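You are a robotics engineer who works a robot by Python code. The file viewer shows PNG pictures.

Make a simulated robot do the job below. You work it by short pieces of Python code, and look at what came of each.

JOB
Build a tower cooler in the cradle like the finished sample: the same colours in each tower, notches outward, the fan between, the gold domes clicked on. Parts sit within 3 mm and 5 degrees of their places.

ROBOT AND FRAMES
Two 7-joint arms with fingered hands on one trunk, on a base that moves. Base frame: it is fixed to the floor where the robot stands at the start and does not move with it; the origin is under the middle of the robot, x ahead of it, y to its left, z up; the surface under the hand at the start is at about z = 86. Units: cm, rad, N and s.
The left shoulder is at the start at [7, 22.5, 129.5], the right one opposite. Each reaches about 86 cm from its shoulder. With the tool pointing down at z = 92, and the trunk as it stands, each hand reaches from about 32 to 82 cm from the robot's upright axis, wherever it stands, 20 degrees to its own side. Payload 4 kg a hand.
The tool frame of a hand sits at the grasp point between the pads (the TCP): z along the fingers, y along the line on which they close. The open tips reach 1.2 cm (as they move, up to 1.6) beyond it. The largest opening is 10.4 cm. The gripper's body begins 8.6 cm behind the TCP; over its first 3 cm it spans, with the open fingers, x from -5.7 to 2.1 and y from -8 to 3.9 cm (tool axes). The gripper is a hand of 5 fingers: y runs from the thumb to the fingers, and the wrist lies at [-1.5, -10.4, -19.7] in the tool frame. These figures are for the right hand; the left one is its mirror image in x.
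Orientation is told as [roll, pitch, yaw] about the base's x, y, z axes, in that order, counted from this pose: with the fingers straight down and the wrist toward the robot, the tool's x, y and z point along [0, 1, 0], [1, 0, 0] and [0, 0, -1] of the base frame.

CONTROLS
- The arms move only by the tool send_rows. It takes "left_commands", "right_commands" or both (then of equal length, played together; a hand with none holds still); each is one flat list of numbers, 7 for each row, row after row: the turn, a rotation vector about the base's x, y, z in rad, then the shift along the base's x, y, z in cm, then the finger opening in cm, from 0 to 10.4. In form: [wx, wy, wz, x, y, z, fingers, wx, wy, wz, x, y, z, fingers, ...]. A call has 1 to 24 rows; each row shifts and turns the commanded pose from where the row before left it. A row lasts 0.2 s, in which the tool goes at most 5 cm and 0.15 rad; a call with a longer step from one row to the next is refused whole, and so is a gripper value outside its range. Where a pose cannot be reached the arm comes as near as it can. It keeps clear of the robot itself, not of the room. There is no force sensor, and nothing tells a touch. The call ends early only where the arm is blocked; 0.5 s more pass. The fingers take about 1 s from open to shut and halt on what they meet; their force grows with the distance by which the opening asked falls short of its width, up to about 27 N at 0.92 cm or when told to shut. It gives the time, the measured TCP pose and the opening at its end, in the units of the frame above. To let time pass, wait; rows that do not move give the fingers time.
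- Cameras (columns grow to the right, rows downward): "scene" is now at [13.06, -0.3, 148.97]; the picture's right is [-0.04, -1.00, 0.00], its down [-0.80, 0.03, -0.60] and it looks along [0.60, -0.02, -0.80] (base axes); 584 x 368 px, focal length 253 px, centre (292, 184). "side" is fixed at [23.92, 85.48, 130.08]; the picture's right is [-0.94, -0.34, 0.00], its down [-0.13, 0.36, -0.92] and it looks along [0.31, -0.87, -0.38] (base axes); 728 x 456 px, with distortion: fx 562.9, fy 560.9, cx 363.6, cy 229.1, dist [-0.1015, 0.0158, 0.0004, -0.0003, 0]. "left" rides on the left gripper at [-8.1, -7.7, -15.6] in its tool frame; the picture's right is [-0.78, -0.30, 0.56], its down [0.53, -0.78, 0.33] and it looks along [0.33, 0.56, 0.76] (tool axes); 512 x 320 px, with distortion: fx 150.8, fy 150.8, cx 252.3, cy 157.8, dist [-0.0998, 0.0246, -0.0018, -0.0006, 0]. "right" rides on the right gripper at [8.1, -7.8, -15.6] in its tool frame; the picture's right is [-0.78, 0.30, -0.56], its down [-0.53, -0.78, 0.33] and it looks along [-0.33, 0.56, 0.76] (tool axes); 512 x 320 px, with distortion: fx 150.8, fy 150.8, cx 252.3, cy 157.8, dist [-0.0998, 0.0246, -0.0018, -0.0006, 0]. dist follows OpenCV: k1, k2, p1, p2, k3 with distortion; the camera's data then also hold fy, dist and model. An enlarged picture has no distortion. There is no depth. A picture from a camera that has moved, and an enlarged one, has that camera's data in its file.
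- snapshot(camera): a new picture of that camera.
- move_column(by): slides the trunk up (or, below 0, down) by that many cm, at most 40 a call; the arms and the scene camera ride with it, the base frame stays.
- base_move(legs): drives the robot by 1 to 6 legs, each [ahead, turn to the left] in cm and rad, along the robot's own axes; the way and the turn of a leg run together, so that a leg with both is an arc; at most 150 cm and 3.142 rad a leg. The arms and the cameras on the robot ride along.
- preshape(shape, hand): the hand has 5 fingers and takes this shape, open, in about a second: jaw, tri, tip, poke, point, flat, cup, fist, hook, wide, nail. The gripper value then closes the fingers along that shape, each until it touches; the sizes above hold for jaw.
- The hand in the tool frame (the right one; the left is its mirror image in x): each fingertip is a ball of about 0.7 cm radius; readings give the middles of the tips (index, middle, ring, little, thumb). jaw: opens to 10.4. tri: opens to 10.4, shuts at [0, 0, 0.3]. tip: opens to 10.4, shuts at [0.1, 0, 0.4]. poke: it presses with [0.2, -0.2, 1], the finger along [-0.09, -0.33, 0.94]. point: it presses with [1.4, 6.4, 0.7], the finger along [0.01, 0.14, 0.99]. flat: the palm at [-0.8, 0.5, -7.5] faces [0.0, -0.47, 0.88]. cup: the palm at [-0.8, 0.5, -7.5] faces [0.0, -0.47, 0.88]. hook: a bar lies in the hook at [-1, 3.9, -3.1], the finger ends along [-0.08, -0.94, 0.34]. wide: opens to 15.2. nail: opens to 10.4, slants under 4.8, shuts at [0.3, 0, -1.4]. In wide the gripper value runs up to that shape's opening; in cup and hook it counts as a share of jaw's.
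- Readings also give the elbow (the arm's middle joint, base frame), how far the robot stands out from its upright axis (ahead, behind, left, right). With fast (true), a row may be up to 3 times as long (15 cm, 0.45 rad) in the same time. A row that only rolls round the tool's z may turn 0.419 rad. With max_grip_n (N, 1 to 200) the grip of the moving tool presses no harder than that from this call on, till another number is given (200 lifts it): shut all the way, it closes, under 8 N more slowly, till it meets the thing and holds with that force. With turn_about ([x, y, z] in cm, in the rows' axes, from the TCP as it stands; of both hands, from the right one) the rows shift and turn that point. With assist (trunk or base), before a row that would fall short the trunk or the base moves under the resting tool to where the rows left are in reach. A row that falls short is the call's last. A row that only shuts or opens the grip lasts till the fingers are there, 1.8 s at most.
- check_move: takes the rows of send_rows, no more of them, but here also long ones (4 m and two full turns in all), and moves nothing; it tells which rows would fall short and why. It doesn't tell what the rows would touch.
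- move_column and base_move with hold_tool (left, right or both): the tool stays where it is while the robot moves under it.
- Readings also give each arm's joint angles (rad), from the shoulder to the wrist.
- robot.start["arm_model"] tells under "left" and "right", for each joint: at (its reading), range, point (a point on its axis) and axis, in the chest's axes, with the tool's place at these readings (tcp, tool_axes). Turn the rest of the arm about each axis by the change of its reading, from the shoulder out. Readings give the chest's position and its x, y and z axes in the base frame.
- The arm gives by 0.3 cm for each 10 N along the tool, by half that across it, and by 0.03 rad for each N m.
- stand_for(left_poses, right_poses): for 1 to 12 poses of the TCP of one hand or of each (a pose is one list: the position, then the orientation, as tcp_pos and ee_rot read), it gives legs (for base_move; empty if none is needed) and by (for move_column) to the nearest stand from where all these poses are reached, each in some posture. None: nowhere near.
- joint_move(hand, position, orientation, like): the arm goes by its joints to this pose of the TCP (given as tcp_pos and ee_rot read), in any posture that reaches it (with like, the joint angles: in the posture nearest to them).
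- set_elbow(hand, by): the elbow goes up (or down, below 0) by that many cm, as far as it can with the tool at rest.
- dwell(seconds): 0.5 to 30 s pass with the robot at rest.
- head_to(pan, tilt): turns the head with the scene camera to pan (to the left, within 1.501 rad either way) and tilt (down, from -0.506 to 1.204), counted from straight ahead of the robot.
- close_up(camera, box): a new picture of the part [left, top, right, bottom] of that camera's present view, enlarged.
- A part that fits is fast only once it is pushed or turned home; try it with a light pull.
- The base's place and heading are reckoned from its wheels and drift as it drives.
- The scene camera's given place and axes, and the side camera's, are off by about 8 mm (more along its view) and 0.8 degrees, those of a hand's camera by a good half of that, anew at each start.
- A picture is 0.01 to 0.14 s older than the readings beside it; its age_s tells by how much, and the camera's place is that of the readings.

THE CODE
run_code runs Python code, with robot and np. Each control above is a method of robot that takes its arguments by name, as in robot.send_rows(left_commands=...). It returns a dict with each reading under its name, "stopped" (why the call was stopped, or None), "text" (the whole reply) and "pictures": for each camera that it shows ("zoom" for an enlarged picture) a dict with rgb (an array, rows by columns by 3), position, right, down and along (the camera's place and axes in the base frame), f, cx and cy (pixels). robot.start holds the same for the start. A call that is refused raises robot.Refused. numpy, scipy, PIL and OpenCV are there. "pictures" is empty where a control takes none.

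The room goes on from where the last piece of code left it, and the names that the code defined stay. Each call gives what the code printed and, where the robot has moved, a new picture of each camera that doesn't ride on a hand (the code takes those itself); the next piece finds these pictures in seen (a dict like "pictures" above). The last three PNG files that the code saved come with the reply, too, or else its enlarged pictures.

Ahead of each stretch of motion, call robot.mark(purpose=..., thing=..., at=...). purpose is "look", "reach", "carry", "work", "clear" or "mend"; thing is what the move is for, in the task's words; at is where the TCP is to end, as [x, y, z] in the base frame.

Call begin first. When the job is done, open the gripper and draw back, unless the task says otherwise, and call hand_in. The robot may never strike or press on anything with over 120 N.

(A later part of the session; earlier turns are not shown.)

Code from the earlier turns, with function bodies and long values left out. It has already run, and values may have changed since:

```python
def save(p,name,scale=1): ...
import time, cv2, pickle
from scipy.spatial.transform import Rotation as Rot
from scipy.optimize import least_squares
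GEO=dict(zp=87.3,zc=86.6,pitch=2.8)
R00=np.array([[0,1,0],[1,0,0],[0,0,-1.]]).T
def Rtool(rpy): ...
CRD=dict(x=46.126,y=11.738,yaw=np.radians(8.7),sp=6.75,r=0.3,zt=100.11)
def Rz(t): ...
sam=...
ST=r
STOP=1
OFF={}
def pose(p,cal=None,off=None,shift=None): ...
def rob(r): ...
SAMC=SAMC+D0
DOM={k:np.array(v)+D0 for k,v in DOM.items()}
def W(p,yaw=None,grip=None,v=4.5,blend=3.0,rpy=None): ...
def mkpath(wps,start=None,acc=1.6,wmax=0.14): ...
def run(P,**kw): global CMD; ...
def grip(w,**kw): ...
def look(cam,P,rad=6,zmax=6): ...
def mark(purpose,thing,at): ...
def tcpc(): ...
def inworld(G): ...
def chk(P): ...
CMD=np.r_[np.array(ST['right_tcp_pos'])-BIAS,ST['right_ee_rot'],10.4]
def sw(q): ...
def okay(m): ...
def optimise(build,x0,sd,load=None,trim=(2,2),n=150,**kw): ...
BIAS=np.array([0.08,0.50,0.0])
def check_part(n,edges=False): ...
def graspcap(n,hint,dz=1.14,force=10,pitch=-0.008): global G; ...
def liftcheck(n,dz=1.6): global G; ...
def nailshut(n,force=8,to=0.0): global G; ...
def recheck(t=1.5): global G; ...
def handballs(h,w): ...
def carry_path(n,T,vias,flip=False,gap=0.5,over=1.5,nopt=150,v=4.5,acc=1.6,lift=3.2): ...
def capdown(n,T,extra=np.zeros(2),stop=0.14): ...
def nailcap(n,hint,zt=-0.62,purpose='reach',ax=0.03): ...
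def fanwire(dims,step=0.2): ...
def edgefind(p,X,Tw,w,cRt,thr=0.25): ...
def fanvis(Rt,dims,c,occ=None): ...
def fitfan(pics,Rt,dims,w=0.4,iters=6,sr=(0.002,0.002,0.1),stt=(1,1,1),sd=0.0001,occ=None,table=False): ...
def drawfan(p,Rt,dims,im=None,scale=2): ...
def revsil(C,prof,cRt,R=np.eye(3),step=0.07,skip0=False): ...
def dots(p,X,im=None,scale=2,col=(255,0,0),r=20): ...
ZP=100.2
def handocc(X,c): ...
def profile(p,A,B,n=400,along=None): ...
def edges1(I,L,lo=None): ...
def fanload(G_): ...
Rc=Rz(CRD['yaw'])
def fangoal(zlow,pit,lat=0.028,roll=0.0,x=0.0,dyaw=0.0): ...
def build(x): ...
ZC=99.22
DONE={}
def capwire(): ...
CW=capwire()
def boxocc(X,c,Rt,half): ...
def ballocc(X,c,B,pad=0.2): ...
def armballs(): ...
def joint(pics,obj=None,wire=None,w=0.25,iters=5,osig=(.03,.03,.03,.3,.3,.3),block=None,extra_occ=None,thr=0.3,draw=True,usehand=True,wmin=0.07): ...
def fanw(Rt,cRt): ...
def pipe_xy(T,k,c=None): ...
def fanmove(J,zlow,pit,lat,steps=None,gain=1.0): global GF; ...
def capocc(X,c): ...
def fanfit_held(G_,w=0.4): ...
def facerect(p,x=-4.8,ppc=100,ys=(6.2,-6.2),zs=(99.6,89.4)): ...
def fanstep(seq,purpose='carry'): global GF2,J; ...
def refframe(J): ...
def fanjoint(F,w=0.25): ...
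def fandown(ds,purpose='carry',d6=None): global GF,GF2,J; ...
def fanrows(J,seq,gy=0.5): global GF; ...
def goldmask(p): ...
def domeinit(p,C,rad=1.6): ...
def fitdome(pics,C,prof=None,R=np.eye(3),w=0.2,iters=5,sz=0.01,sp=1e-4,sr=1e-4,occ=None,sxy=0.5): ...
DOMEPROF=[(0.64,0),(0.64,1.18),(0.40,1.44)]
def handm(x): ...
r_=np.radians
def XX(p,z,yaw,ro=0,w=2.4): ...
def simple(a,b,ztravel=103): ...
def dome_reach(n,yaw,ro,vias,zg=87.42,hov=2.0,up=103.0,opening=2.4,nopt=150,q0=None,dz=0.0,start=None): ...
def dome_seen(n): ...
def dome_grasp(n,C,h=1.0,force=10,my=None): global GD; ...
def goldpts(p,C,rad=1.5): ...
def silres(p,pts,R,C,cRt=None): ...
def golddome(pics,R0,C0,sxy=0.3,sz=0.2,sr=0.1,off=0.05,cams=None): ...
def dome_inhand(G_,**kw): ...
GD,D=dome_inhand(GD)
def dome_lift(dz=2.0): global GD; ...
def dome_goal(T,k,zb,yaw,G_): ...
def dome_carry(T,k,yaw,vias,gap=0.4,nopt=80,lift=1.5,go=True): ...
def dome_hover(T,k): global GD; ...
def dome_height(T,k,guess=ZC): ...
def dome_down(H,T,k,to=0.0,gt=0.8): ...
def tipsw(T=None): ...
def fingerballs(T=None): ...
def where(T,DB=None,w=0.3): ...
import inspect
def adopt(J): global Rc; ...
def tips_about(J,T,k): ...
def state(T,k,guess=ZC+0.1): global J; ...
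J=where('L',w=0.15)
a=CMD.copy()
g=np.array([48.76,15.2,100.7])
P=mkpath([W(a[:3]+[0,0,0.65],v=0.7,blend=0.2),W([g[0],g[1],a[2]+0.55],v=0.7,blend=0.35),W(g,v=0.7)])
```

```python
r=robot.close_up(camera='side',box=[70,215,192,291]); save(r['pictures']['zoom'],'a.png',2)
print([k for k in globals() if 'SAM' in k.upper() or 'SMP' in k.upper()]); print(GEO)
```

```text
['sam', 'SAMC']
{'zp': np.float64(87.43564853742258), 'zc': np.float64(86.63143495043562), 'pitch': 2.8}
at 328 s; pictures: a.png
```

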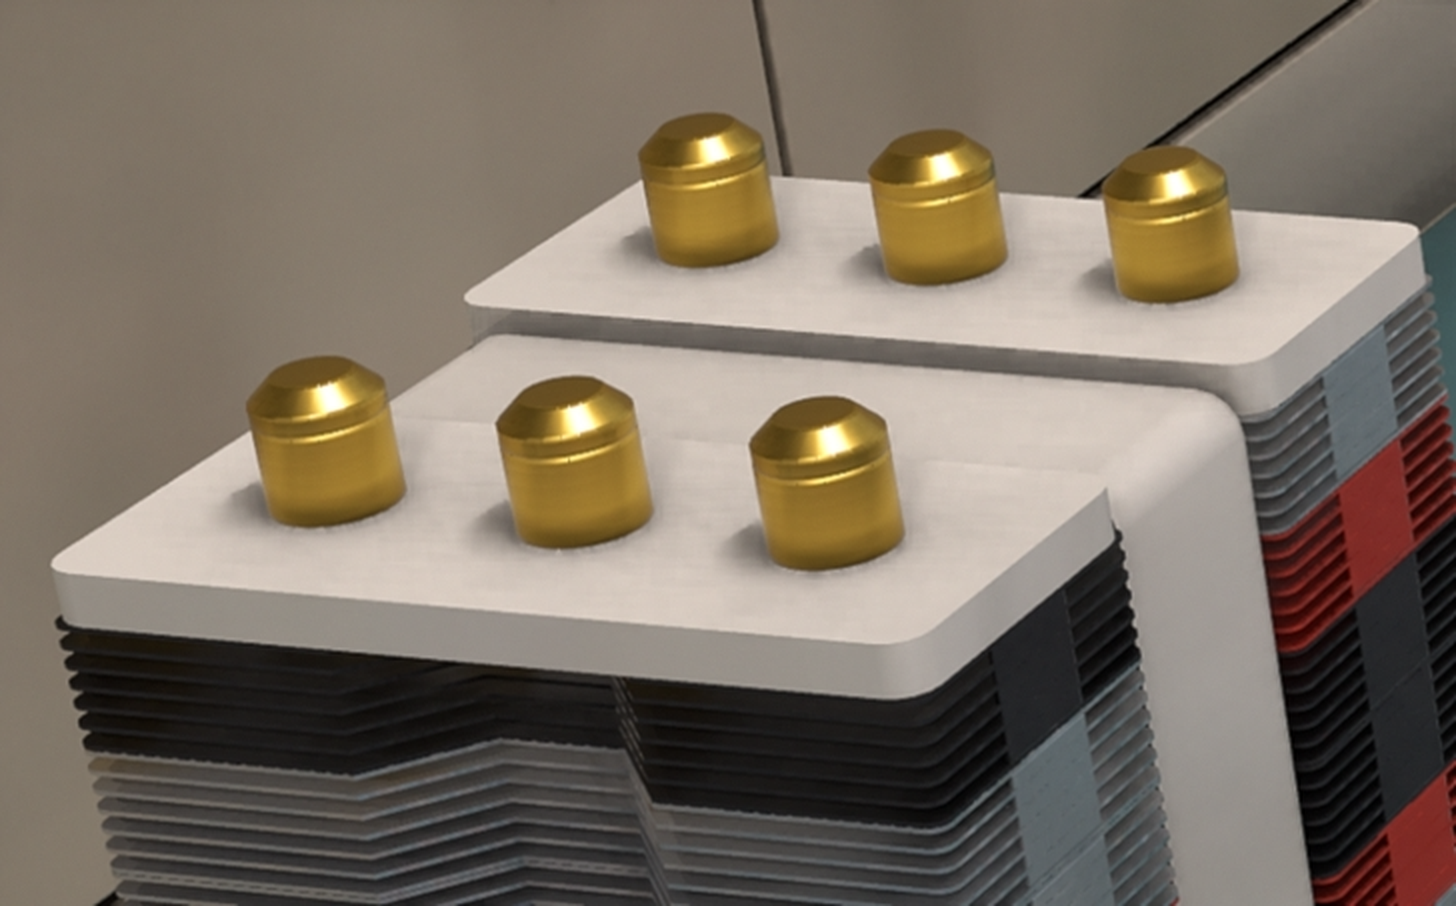

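```python
print(type(sam), SAMC if not isinstance(SAMC,dict) else SAMC)
try: print(sam if not isinstance(sam,dict) else list(sam.keys()))
except Exception as e: print(e)
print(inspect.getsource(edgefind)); print(np.abs(CW[0]).max(0), CW[0].shape, DOMEPROF)
```

```text
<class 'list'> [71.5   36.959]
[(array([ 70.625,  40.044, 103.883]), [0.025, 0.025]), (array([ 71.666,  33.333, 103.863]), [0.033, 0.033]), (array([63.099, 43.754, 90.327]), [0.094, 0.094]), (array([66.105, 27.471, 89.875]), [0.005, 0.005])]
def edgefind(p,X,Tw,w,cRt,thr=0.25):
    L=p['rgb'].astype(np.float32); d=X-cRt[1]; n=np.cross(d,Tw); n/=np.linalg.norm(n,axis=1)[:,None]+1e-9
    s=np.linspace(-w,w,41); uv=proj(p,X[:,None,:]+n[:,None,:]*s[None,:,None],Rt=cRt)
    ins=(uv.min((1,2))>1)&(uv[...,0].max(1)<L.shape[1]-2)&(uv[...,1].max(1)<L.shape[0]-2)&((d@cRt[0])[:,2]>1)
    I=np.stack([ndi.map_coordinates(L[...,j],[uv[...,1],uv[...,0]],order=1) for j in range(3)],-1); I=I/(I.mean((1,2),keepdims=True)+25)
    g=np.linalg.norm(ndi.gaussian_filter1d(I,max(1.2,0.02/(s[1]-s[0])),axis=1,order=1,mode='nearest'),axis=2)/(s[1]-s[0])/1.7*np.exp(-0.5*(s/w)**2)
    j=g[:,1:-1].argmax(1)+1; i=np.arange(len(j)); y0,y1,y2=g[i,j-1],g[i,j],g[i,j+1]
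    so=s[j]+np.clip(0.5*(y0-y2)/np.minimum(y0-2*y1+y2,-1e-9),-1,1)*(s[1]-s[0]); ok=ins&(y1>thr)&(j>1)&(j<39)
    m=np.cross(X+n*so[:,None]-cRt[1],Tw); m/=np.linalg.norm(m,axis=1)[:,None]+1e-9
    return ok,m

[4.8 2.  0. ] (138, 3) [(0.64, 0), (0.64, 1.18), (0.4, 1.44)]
at 328 s; pictures: none, as the robot has not moved
```

```python
def gapfit(p,x0,y0,yaw0,zc0,domes,iters=7,w=0.35):
    cRt=pose(p); x=np.zeros(4+6+len(domes)); sig=np.r_[.5,.5,.05,.05,[.03,.03,.01]*2,[0.3]*len(domes)]
    def fr(x):
        c=dict(x=x0+x[0],y=y0+x[1],yaw=yaw0+x[2]); F={}; R=Rz(c['yaw'])
        for i,T in enumerate('LR'): v=x[4+3*i:7+3*i]; F[T]=(Rz(c['yaw']+v[2]),np.r_[pipe_xy(T,0,c),zc0+x[3]]+R@[v[0],v[1],0])
        for i,d in enumerate(domes): F[d]=(np.eye(3),np.r_[pipe_xy(*d,c),zc0+x[3]+0.05+x[10+i]])
        return F
    for it in range(iters):
        F=fr(x); obs=[]
        for name in list('LR')+domes:
            R,t=F[name]; P_,T_=CW if name in('L','R') else revsil(t,DOMEPROF,cRt,step=0.06); X=t+P_@R.T; vis=np.ones(len(X),bool)
            if name in('L','R'): vis&=~ballocc(X,cRt[1],np.array([[*(F[d][1]+[0,0,z]),0.7] for d in domes for z in(.3,.7,1.0)]),0.1)
            ok,m=edgefind(p,X[vis],T_[vis]@R.T,w,cRt,0.3); obs.append((name,P_[vis][ok],m[ok]))
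        def res(x): F=fr(x); return [((F[n][1]+P_@F[n][0].T-cRt[1])*m).sum(1) for n,P_,m in obs]
        x=least_squares(lambda x:np.r_[np.concatenate([rob(r/(0.008+w*0.1))*0.5 for r in res(x)]),x/sig],x,x_scale=sig).x; w=max(0.07,w*0.65)
    F=fr(x); print('pose',x[:4].round(3),'caps',x[4:10].round(3),'gaps',(x[10:]+0.05).round(3),[(int((np.abs(r)<0.025).sum()),len(r)) for r in res(x)])
    return dots(p,np.vstack([F[n][1]+P_@F[n][0].T for n,P_,m in obs])),F
p=look('side',[71.2,36.7,103],rad=6.5); c=(sam[0][0]+sam[1][0])/2; yw=np.arctan2(1.041,6.711)
im,F=gapfit(p,c[0],c[1],yw,c[2]-1.46,[(T,k) for T in 'LR' for k in(-1,0,1)]); save(im,'a.png')
```

```text
pose [ 0.332  0.41  -0.003  0.104] caps [ 0.008 -0.007  0.001  0.004 -0.001  0.001] gaps [0.019 0.018 0.016 0.016 0.013 0.012] [(98, 98), (108, 108), (94, 94), (94, 94), (94, 94), (86, 94), (93, 94), (94, 94)]
at 328 s; pictures: a.png
```

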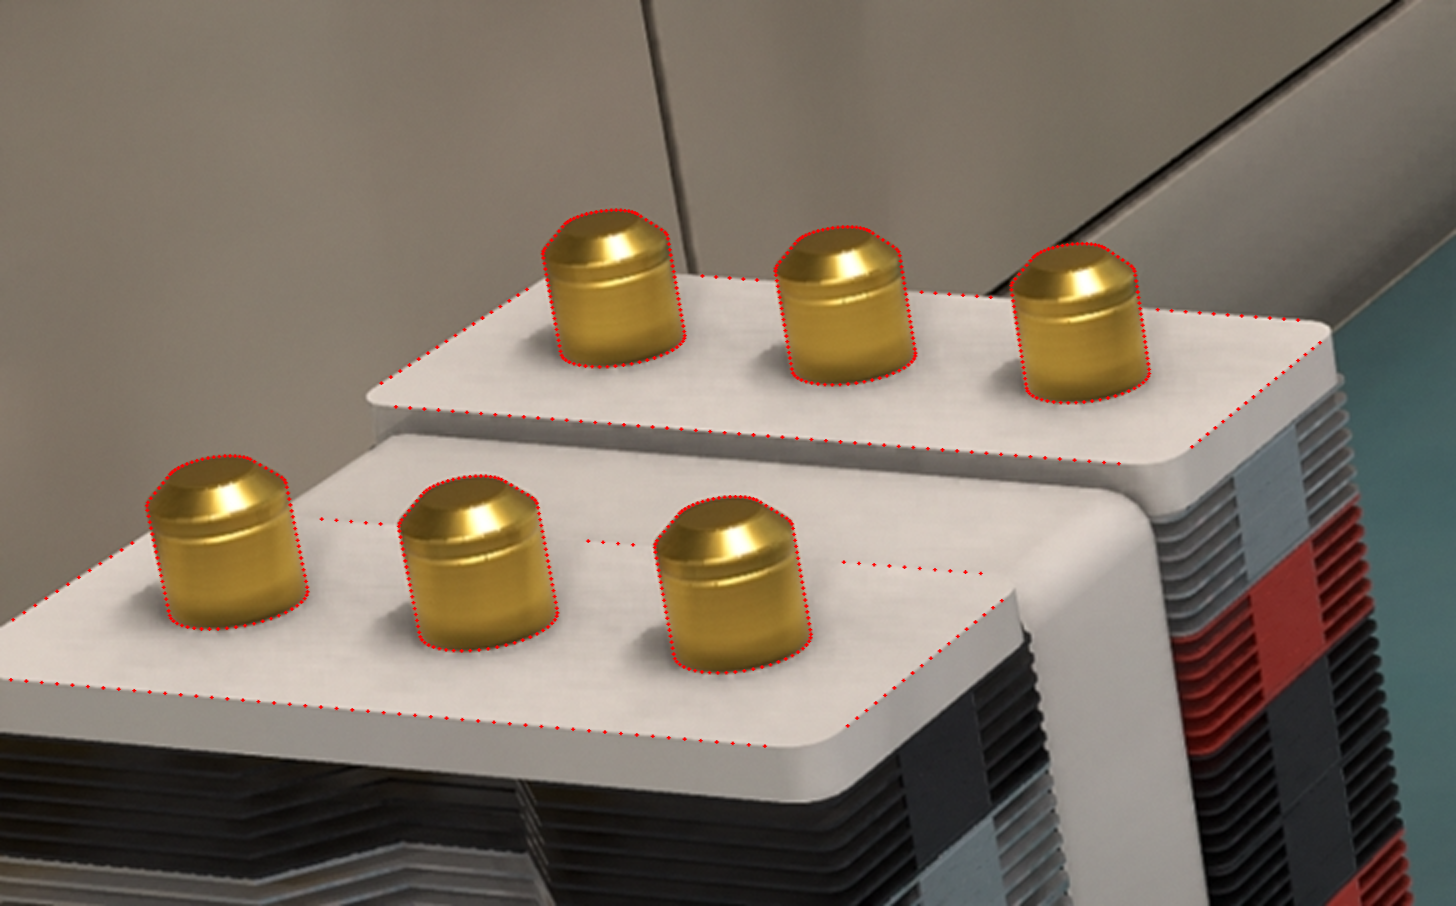

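```python
DONE[('L',1)]=ZC+0.07; DOM.pop('d3',None)
GT=np.array([0.02,0.17,0.4])   # dome axis at tip-centre height, tool frame
def dome_reach(n,yaw,ro,vias,zg=87.5,hov=2.0,up=103.0,opening=2.2,nopt=150,q0=None,dz=0.0,start=None):
    S=CMD if start is None else start; rp=np.array([r_(ro),0,r_(yaw)]); g=np.r_[DOM[n],zg+dz]-Rtool(rp)@GT*[1,1,0]-BIAS; a=S[3:6].copy(); e=np.r_[g,rp,opening]
    def build(x):
        x=x.reshape(-1,4); f=np.maximum.accumulate(np.clip(x[:,3],0,1))
        wps=([W([*S[:2],up],v=3,blend=0.8)] if up-S[2]>0.5 else [])+[W([p[0],p[1],np.clip(p[2],g[2]+5,up+1)],rpy=a+(rp-a)*ff,blend=6,grip=opening) for i,(p,ff) in enumerate(zip(x,f))]+[W(g+[0,0,5.5],rpy=rp,grip=opening,blend=3),W(g+[0,0,hov],v=2.0)]
        return np.vstack([mkpath(wps,start=S),e])
    P,m=optimise(build,np.ravel([[*p,f] for p,f in vias]),[2,2.5,1.5,.1]*len(vias),trim=(2 if up-S[2]>0.5 else 0,0),n=nopt,q0=q0); return P[:-1],m,e
S=CMD.copy(); S[6]=1.45
P,m,e=dome_reach('d2',8.7,0,[((60,20,102),0.6)],start=S); print(P.round(1))
```

```text
OK rows 10 hand {'plinth': 2.4, 'cooler': 2.0, 'pipes': 1.8} arm {'cooler': 5.3, 'pipes': 4.9} joint 2 0.28 swivel end 23
vias [52.46, 17.52, 102.8, 0.4]
[[ 48.8  15.2 100.9   0.    0.    0.2   1.4]
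 [ 48.8  15.2 102.1   0.    0.    0.2   1.4]
 [ 50.4  16.2 102.9   0.    0.    0.2   1.8]
 [ 53.7  18.1 101.9   0.    0.    0.2   2.2]
 [ 56.9  19.5  99.6   0.    0.    0.2   2.2]
 [ 60.1  21.   97.2   0.    0.    0.2   2.2]
 [ 63.3  22.4  94.9   0.    0.    0.2   2.2]
 [ 65.6  23.5  92.7   0.    0.    0.2   2.2]
 [ 65.9  23.6  90.6   0.    0.    0.2   2.2]
 [ 65.9  23.6  89.5   0.    0.    0.2   2.2]]
at 328 s; pictures: none, as the robot has not moved
```

```python
mark('clear','gold dome',CMD); grip(1.45)
if okay(m) and chk(P): mark('reach','gold dome',e); run(P); time.sleep(0.7); C,inl=dome_seen('d2')
p=look('side',[CRD['x'],CRD['y'],99.5],rad=6.5); im,F=gapfit(p,CRD['x'],CRD['y'],CRD['yaw'],ZC,[('L',1)],w=0.15); save(im,'c.png')
```

```text
t 329.5 stop 161 tcp [ 48.67  15.73 100.97] err [-0.09  0.53  0.07] [ 1. -6.  8.] w 1.44 elbow [26.16, -14.07, 110.38] swivel 18 q [0.169, 0.202, -0.897, 2.03, -0.257, -1.571, 0.887] chest z 142.36 stopped: None
tips [[0.97, 1.43, 0.42], [-0.82, 1.49, 0.37], [-2.46, -0.63, -5.63], [-3.74, -0.79, -6.26], [0.03, -1.44, 0.35]]
t 331.8 stop 162 tcp [65.82 24.05 89.56] err [-0.1   0.46  0.06] [-0. -6.  6.] w 1.96 elbow [38.19, -3.98, 116.66] swivel 36 q [0.637, -0.049, -1.026, 0.955, -0.045, -0.988, 1.051] chest z 142.41 stopped: None
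d2 seen off [-0.03 -0.12  0.05] (68, 70) [0.96, 1.84, 0.44] [0.02, -1.86, 0.31]
pose [0.013 0.059 0.005 0.015] caps [-0.02  -0.042 -0.007  0.006  0.035  0.001] gaps [0.119] [(116, 124), (126, 134), (90, 94)]
at 332 s; pictures: scene, side, a.png, b.png, c.png
```

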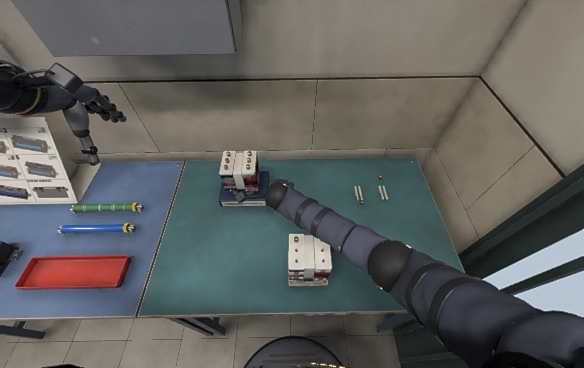

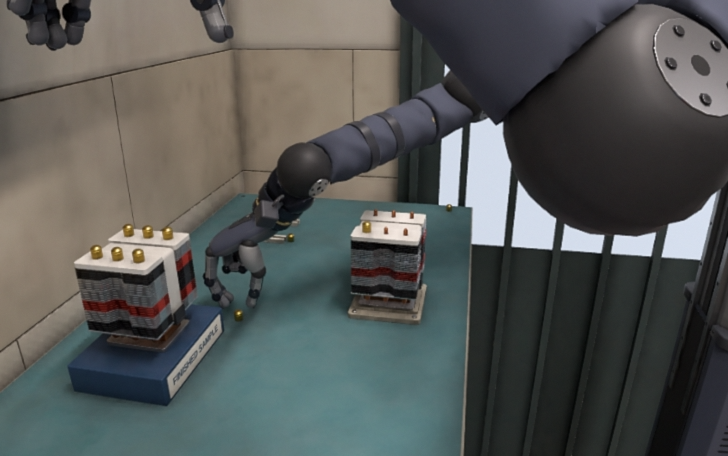

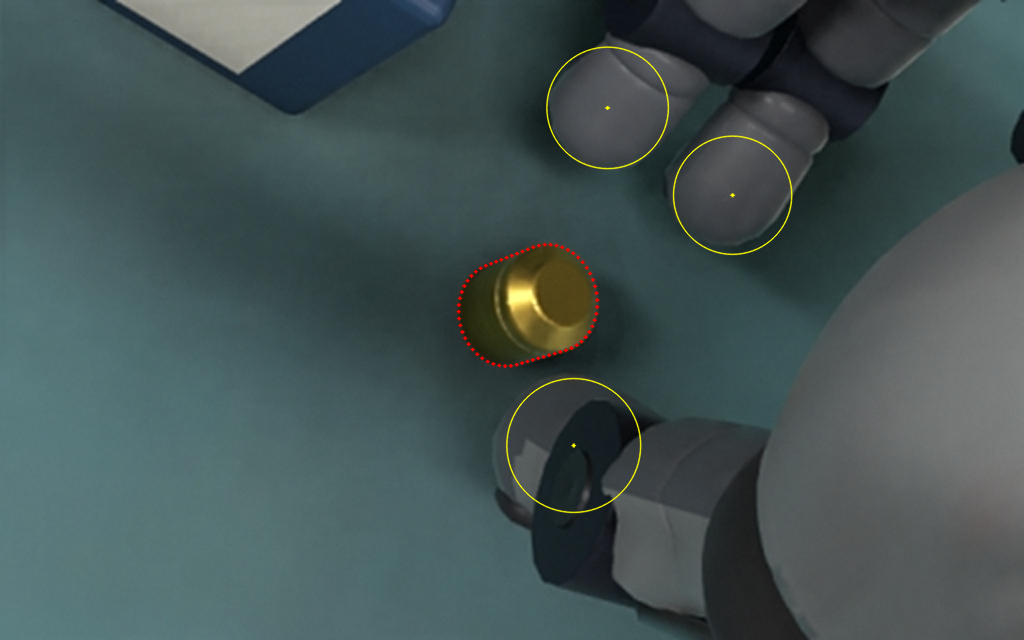

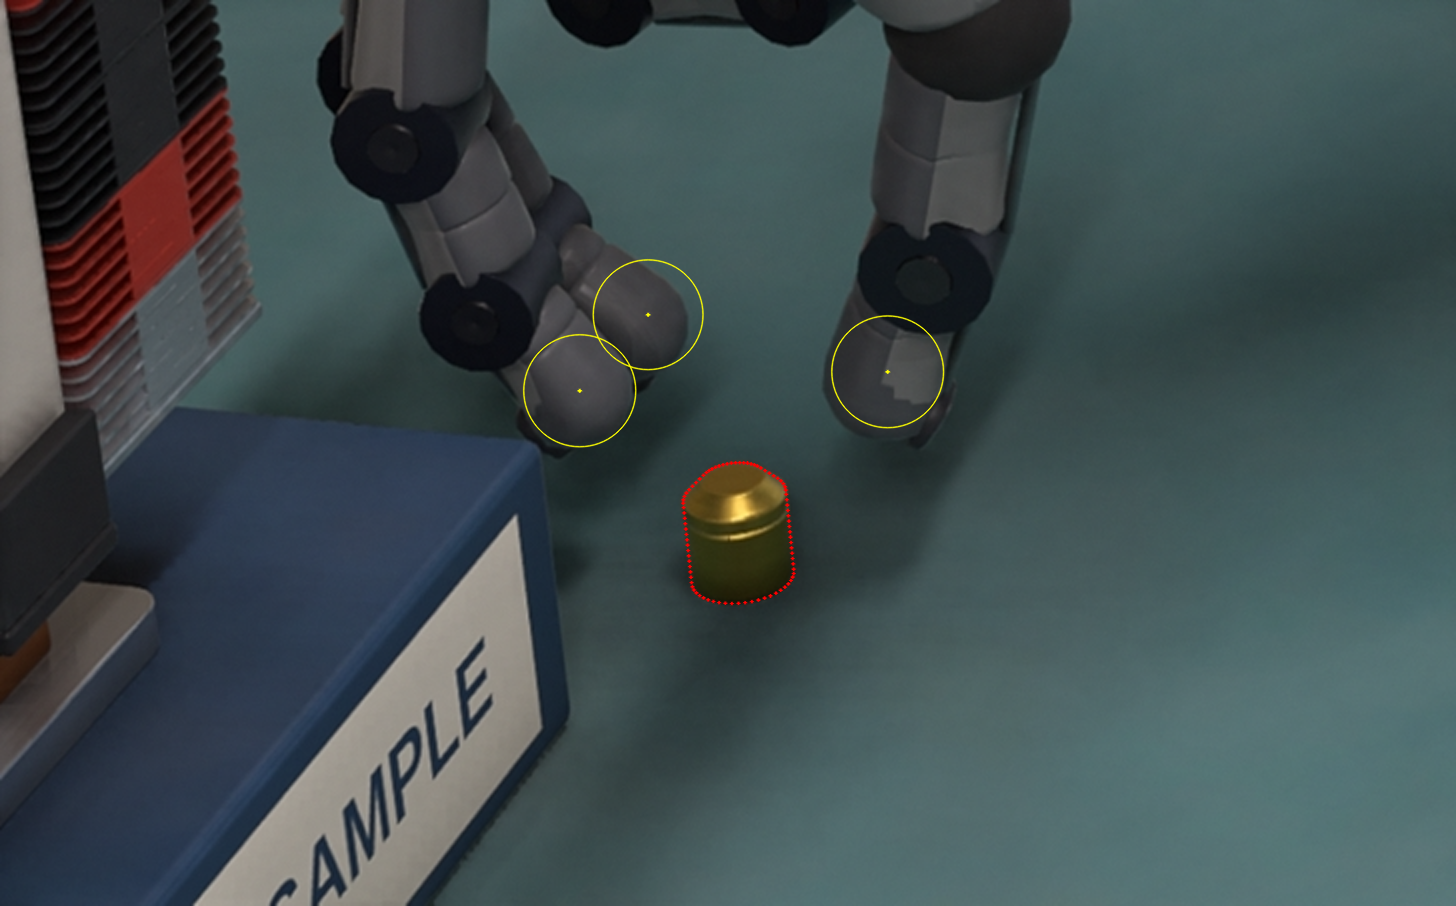

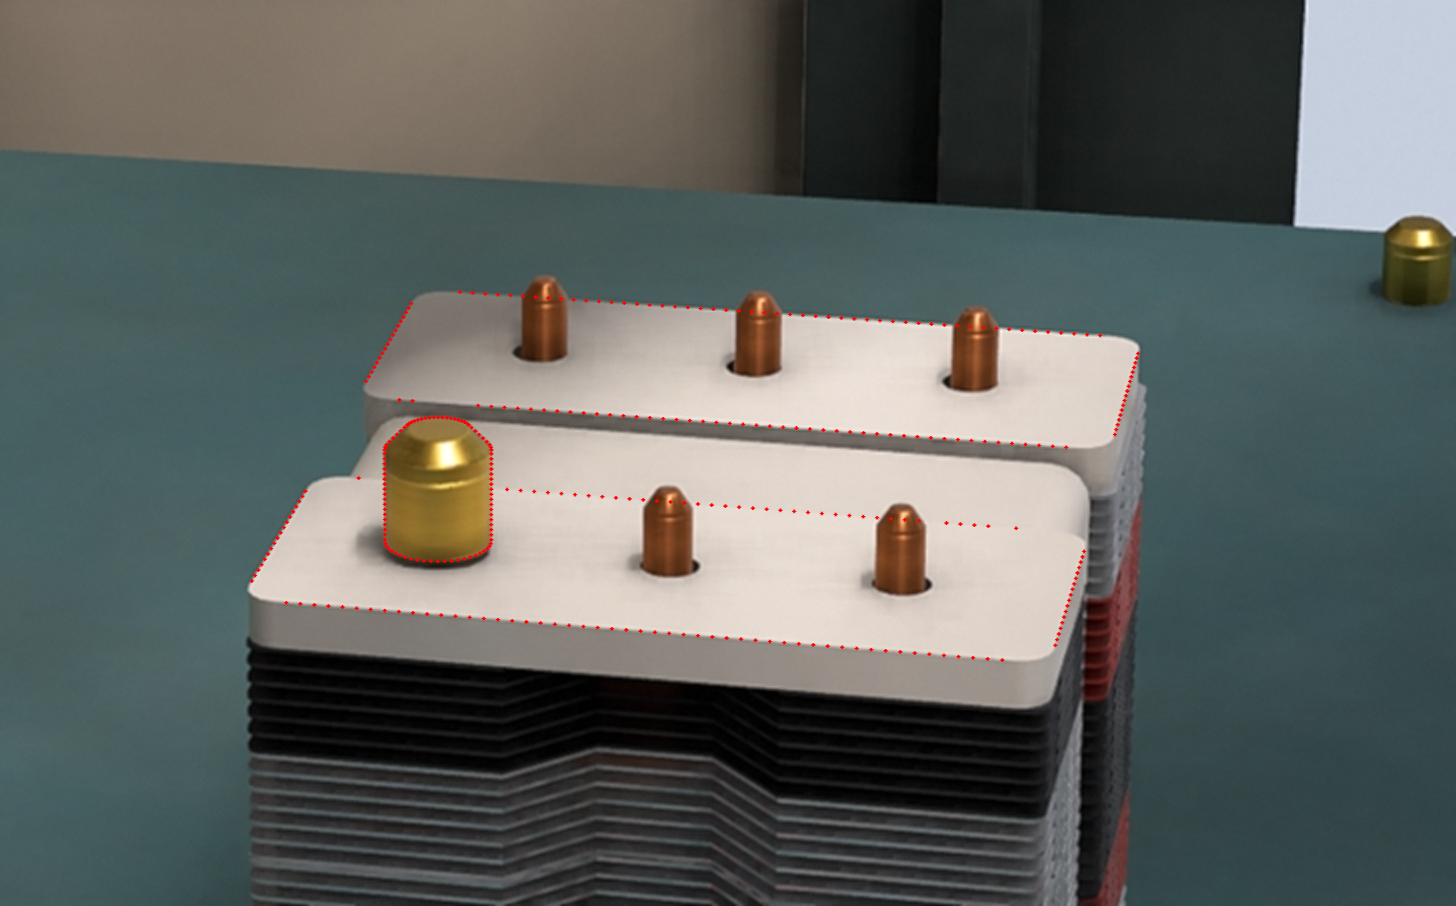

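```python
def dome_grasp(n,C,h=1.08,force=5):
    global GD
    R,t=tcpc(); d=C+[0,0,h]-(t+R@GT); g=CMD[:3]+d; print('shift',d.round(2))
    P=mkpath([W(g+[0,0,1.1],v=1.5,blend=0.4),W(g,v=0.9)]); P[1:,6]=1.7
    mark('reach','gold dome',g); run(P)
    grip(0.0,max_grip_n=force); time.sleep(0.4)
    R,t=tcpc(); GD,inl=dome_inhand((R.T,GT+R.T@[0,0,-h]),sr=0.02); return inl
inl=dome_grasp('d2',C); save(look('side',C+[0,0,1],rad=3),'b.png',1.5)
```

```text
shift [ 0.15 -0.08 -1.99]
t 332.6 stop 163 tcp [66.01 23.88 87.41] err [-0.06  0.36 -0.1 ] [-1. -8.  6.] w 1.75 elbow [39.0, -3.45, 117.43] swivel 43 q [0.677, -0.051, -1.138, 0.86, 0.002, -0.918, 1.138] chest z 142.61 stopped: None
t 333.9 stop 164 tcp [66.01 23.91 87.42] err [-0.06  0.39 -0.09] [ 1. -8.  8.] w 0.69 elbow [39.0, -3.45, 117.43] swivel 43 q [0.677, -0.052, -1.136, 0.859, 0.002, -0.916, 1.136] chest z 142.6 stopped: None
tips [[0.84, 1.04, 0.39], [-0.77, 1.05, 0.43], [-2.5, -0.66, -5.91], [-3.62, -0.76, -6.5], [-0.03, -1.08, 0.28]]
dome in tool [0.03 0.17 1.46] waist [0.04 0.17 0.46] axis [ 0.007  0.005 -1.   ] world tilt 0.5 [(107, 114), (105, 115)] [ 0.02 -0.02  0.04] [0.84, 1.04, 0.39] [-0.03, -1.08, 0.28]
at 334 s; pictures: scene, side, a.png, b.png
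```

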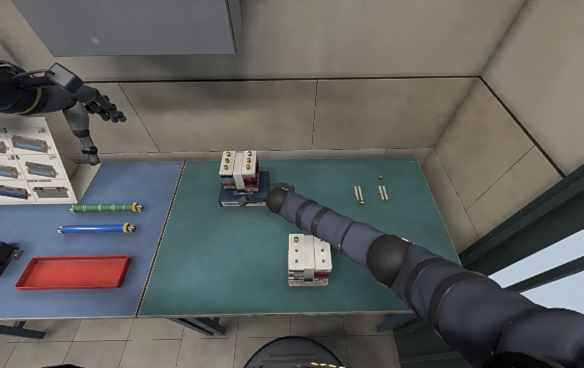

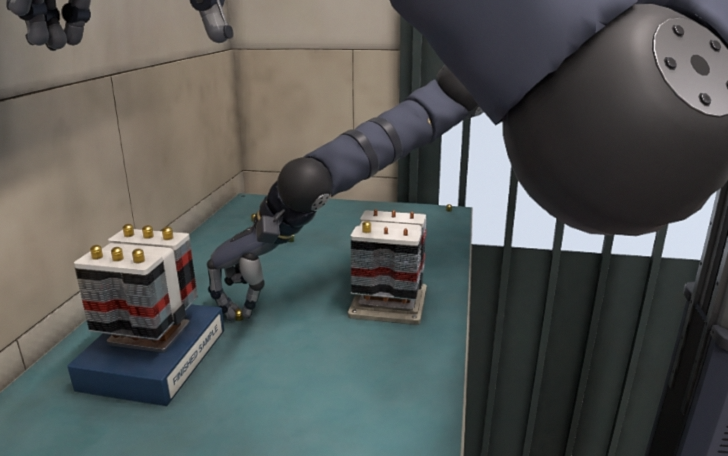

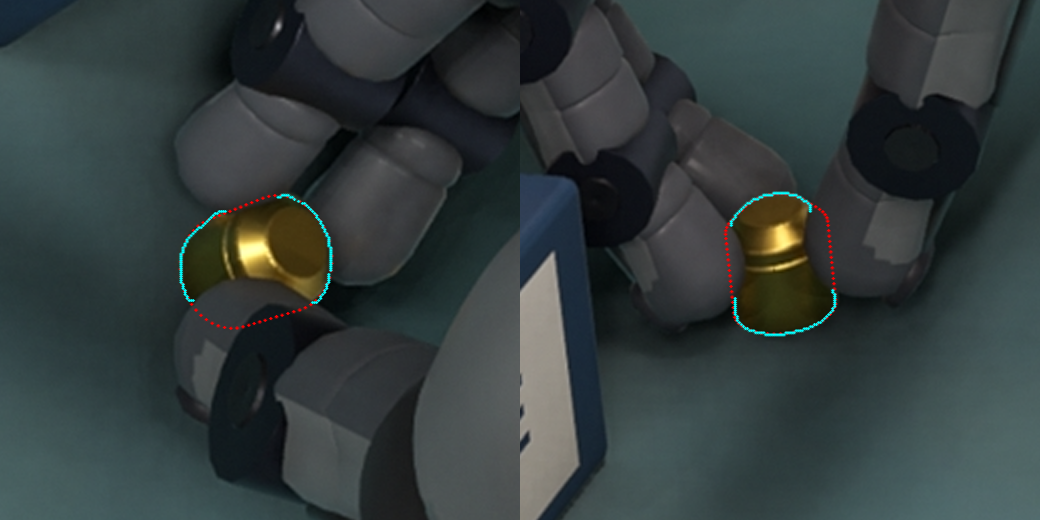

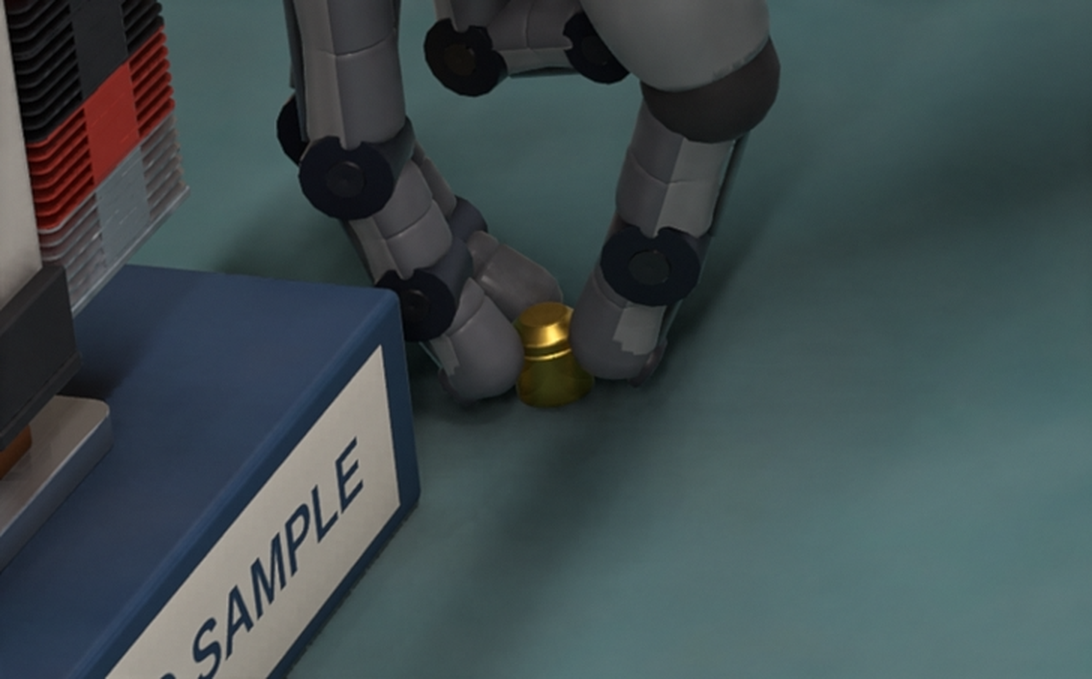

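```python
BIAS=np.array([-0.08,0.5,0.0]); GD=(np.diag([1.,-1,-1]) if False else GD[0],GD[1])
if dome_carry('L',0,8.2,[((63,22.5,96),0.4),((53,17.5,103.5),0.8)]): H=dome_hover('L',0)
```

```text
OK rows 11 hand {'plinth': 2.5, 'cooler': 1.8, 'pipes': 1.9} arm {} joint 6 0.28 swivel end 37
vias [61.65, 22.15, 92.83, 0.09, 51.59, 17.46, 102.96, 0.85]
end [ 45.95  14.8  102.06   0.01  -0.     0.14   0.  ]
t 336.5 stop 165 tcp [ 45.95  15.34 102.17] err [0.   0.54 0.11] [-3. -4.  6.] w 0.56 elbow [33.84, -18.05, 114.18] swivel 39 q [0.436, 0.372, -1.241, 2.121, -0.091, -1.703, 1.262] chest z 142.46 stopped: None
{'right L': (118, 119), 'right R': (47, 83), 'right pipe': (83, 111), 'side L': (110, 114), 'side R': (70, 73), 'side pipe': (162, 190)}
caps [ 0.008  0.013 -0.005 -0.007 -0.043 -0.003] cooler [0.009 0.015 0.   ] {'right': [0.053, -0.326, -0.228], 'side': [-0.011, -0.002, 0.009]}
in hand moved [ 0.12 -0.12 -0.14] | underside - pipe tip [-0.01  -0.199  0.428] axis [0.036 0.015 0.999] [(101, 106), (113, 120)] [ 0.    0.   -0.01] true-cmd [ 0.05  0.22 -0.11]
at 337 s; pictures: scene, side, a.png, b.png
```

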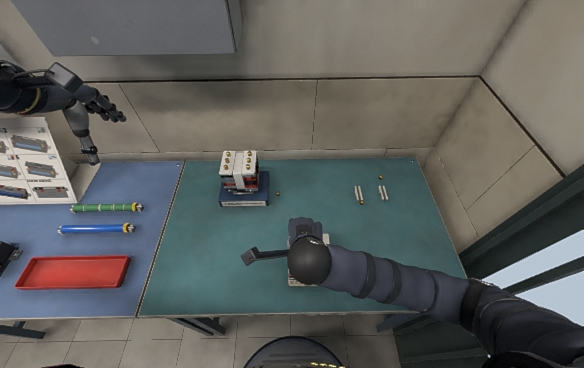

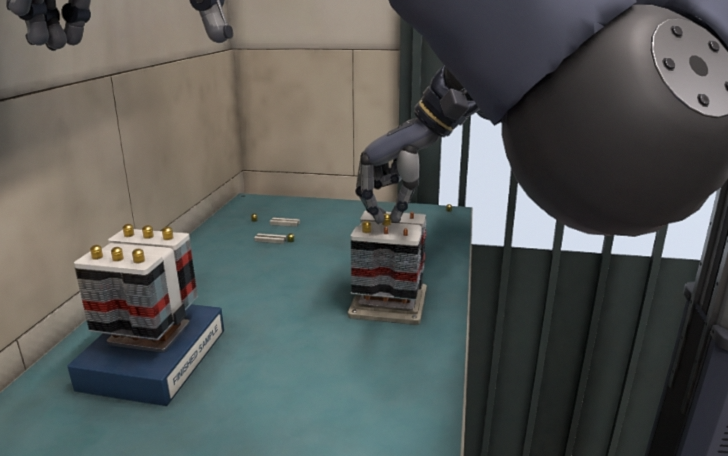

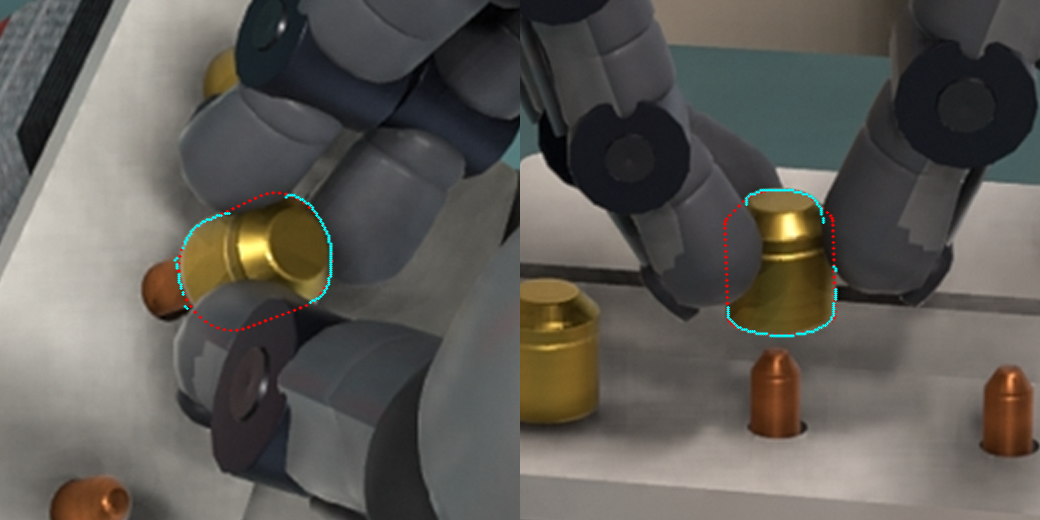

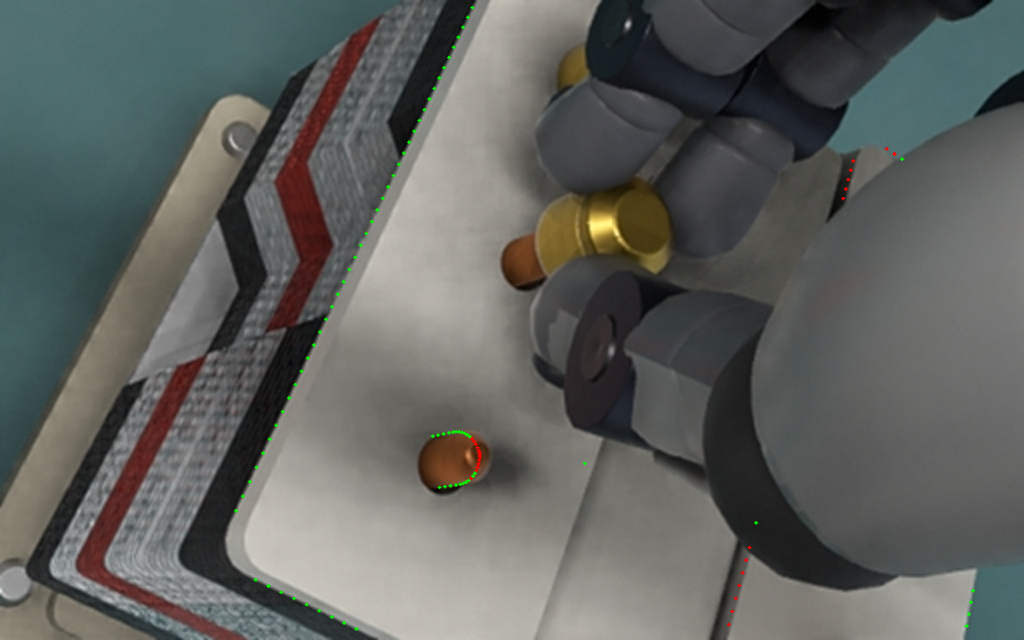

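```python
import io, contextlib
def locate(T,DB=None,draw=True):
    """best of several starts; keeps the hand's correction in OFF"""
    B=fingerballs() if DB is None else np.vstack([fingerballs(),DB]); key=(STOP,'right'); OFF.pop(key,None); R,t=tcpc()
    pics=[p for p in [look('right',[*pipe_xy(T,0),99.5],rad=5),look('right',[CRD['x'],CRD['y'],99.5],rad=8),look('side',[CRD['x'],CRD['y'],99.5],rad=7)] if p is not None]; best=None
    for d in [np.zeros(3),CMD[:3]+BIAS-t,CMD[:3]+BIAS-t+[0,0.12,0.08],CMD[:3]+BIAS-t+[0,-0.12,0]]:
        OFF[key]=np.r_[0,0,0,d]
        with contextlib.redirect_stdout(io.StringIO()) as so: J=joint(pics,w=0.17,extra_occ=lambda name,X,cc,p:ballocc(X,cc,B,0.15))
        sc=sum(v[0] for k,v in J['stat'].items() if k[0]=='right')
        if best is None or sc>best[0]: best=(sc,J,so.getvalue(),d)
    sc,J,txt,d=best; print(txt,end=''); OFF[key]=np.r_[0,0,0,d]; J['pics']=pics; print('true-cmd',(J['tcp'][1]-CMD[:3]).round(2)); return J
def dome_hover(T,k):
    global GD
    Rt=inworld(GD); c=Rt[1]+Rt[0][:,2]*0.7; J=locate(T,np.array([[*c,0.95]])); pics=J['pics']; Rh,th=J['tcp']; x=J['x']; cams=sorted({p['cam'] for p in pics})
    ph,ps=look('right',c,rad=2),look('side',c,rad=2); R0,t0=pose(ph); Rr,tr=tcpc(); cR=(Rh@Rr.T@R0,th+Rh@Rr.T@(t0-tr)); Rs,ts=pose(ps); cS=(Rs,ts+x[18+6*cams.index('side'):][:3])
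    D=golddome([ph,ps],Rh@GD[0],th+Rh@GD[1],off=0.025,sr=0.04,cams={'right':cR,'side':cS})
    if D is None: print('no dome seen'); return None
    pp=J['F'][T,k][1]; G2=(Rh.T@D['R'],Rh.T@(D['C']-th)); print('in hand',G2[1].round(2),'moved',(G2[1]-GD[1]).round(2),'| underside - pipe tip',(D['C']-pp).round(3),'axis',D['R'][:,2].round(3),D['n'],D['off'].round(2)); GD=G2
    save(D['im'],'a.png'); save(J['ims'][0],'b.png'); return dict(J=J,D=D,pipe=pp,tcp=(Rh,th))
GD=(GD[0],np.array([0.03,0.17,1.46])); H=dome_hover('L',0)
```

```text
{'right L': (142, 143), 'right R': (78, 83), 'right pipe': (102, 111), 'side L': (112, 118), 'side R': (71, 74), 'side pipe': (159, 188)}
caps [ 0.013 -0.006 -0.     0.006 -0.01   0.001] cooler [ 0.011  0.009 -0.001] {'right': [-0.101, -0.1, 0.019], 'side': [-0.007, -0.005, 0.011]}
true-cmd [-0.1   0.44  0.13]
in hand [0.08 0.13 1.49] moved [ 0.05 -0.04  0.03] | underside - pipe tip [-0.072 -0.031  0.502] axis [ 0.043 -0.001  0.999] [(112, 117), (113, 120)] [ 0.01  0.01 -0.01]
at 337 s; pictures: a.png, b.png
```

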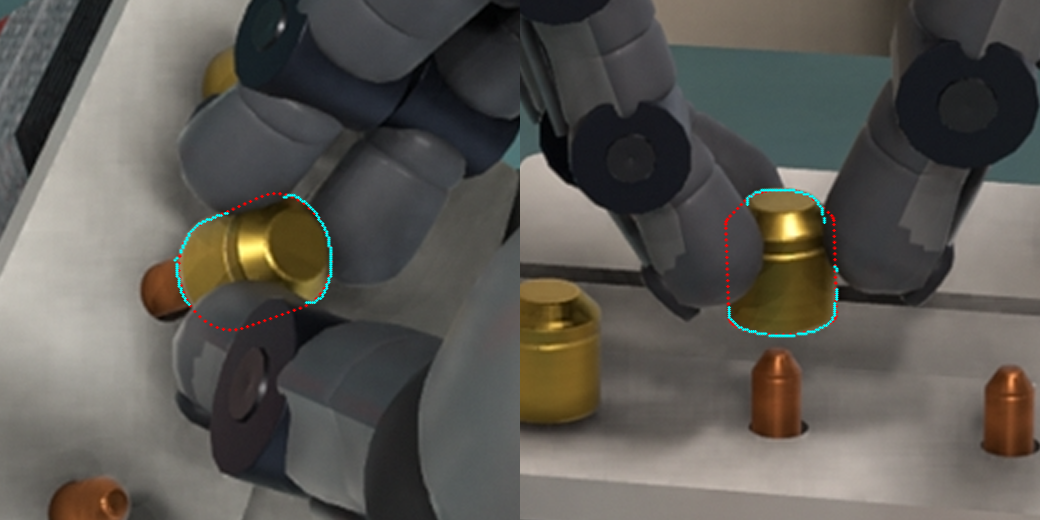

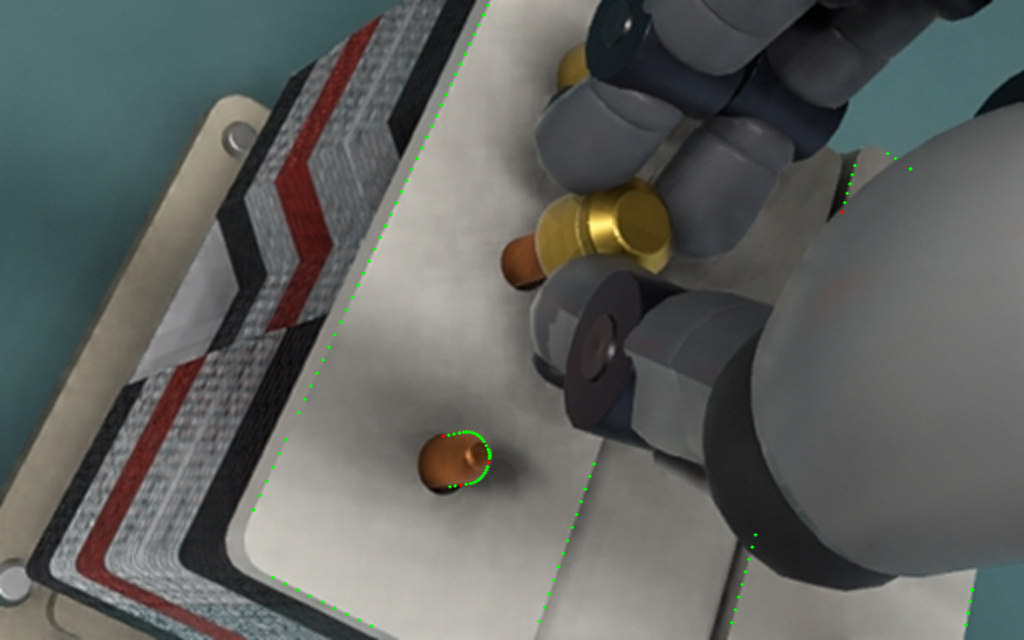

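```python
def dome_down(H,T,k,to=0.2,gt=0.6):
    Rh,th=H['tcp']; D=H['D']; v=np.cross(D['R'][:,2],[0,0,1.]); dR=Rot.from_rotvec(v*gt).as_matrix(); z0=D['C'][2]; rp=Rot.from_matrix(dR@Rtool(CMD[3:6])@R00.T).as_euler('xyz')
    zs=[z0-(z0-ZP)*0.35,ZP+0.05,ZP-0.25,ZP-0.55]+list(np.linspace(ZP-0.55,ZC+to,1+int(np.ceil((ZP-0.55-ZC-to)/0.25)))[1:])
    P=np.array([CMD]+[np.r_[CMD[:3]+(np.r_[H['pipe'][:2],z]+dR@(th-D['C'])-th),rp,CMD[6]] for z in zs]); mark('carry','gold dome',P[-1]); run(P); time.sleep(0.5); print(ST['right_fingertips'])
    return state(T,k,ZC+0.15)
def state(T,k,guess=ZC+0.1):
    global J
    J=locate(T,np.array([[*pipe_xy(T,k),ZC+0.8,0.95]])); print(tips_about(J,T,k).tolist()); D=dome_height(T,k,guess)
    pp=np.r_[pipe_xy(T,k),100]; save(look('right',pp,rad=3),'a.png',1.5); save(look('side',pp,rad=4),'b.png',1.5); return D
D=dome_down(H,'L',0,to=0.2)
```

```text
t 337.8 stop 166 tcp [ 45.79  15.21 100.86] err [-0.19  0.38  0.09] [ 2. -4.  7.] w 0.52 elbow [33.5, -18.34, 113.88] swivel 39 q [0.417, 0.379, -1.264, 2.094, -0.14, -1.658, 1.281] chest z 142.47 stopped: None
[[0.94, 0.88, 0.47], [-0.77, 1.05, 0.43], [-2.47, -0.6, -6.31], [-3.66, -0.72, -6.79], [-0.03, -1.08, 0.28]]
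{'right L': (136, 136), 'right R': (56, 60), 'right pipe': (110, 112), 'side L': (76, 85), 'side R': (46, 62), 'side pipe': (119, 128)}
caps [-0.114 -0.012  0.001 -0.099 -0.005  0.003] cooler [ 0.009  0.013 -0.   ] {'right': [-0.095, -0.126, 0.025], 'side': [-0.006, -0.008, 0.007]}
true-cmd [-0.17  0.49  0.11]
[[0.63, 0.94, 1.22], [0.84, -0.77, 1.26], [-1.31, -0.07, 1.34]]
dome underside over cap 0.172 xy [ 0.02 -0.06] axis [-0.028  0.079  0.996] [(101, 118)]
at 338 s; pictures: scene, side, a.png, b.png
```

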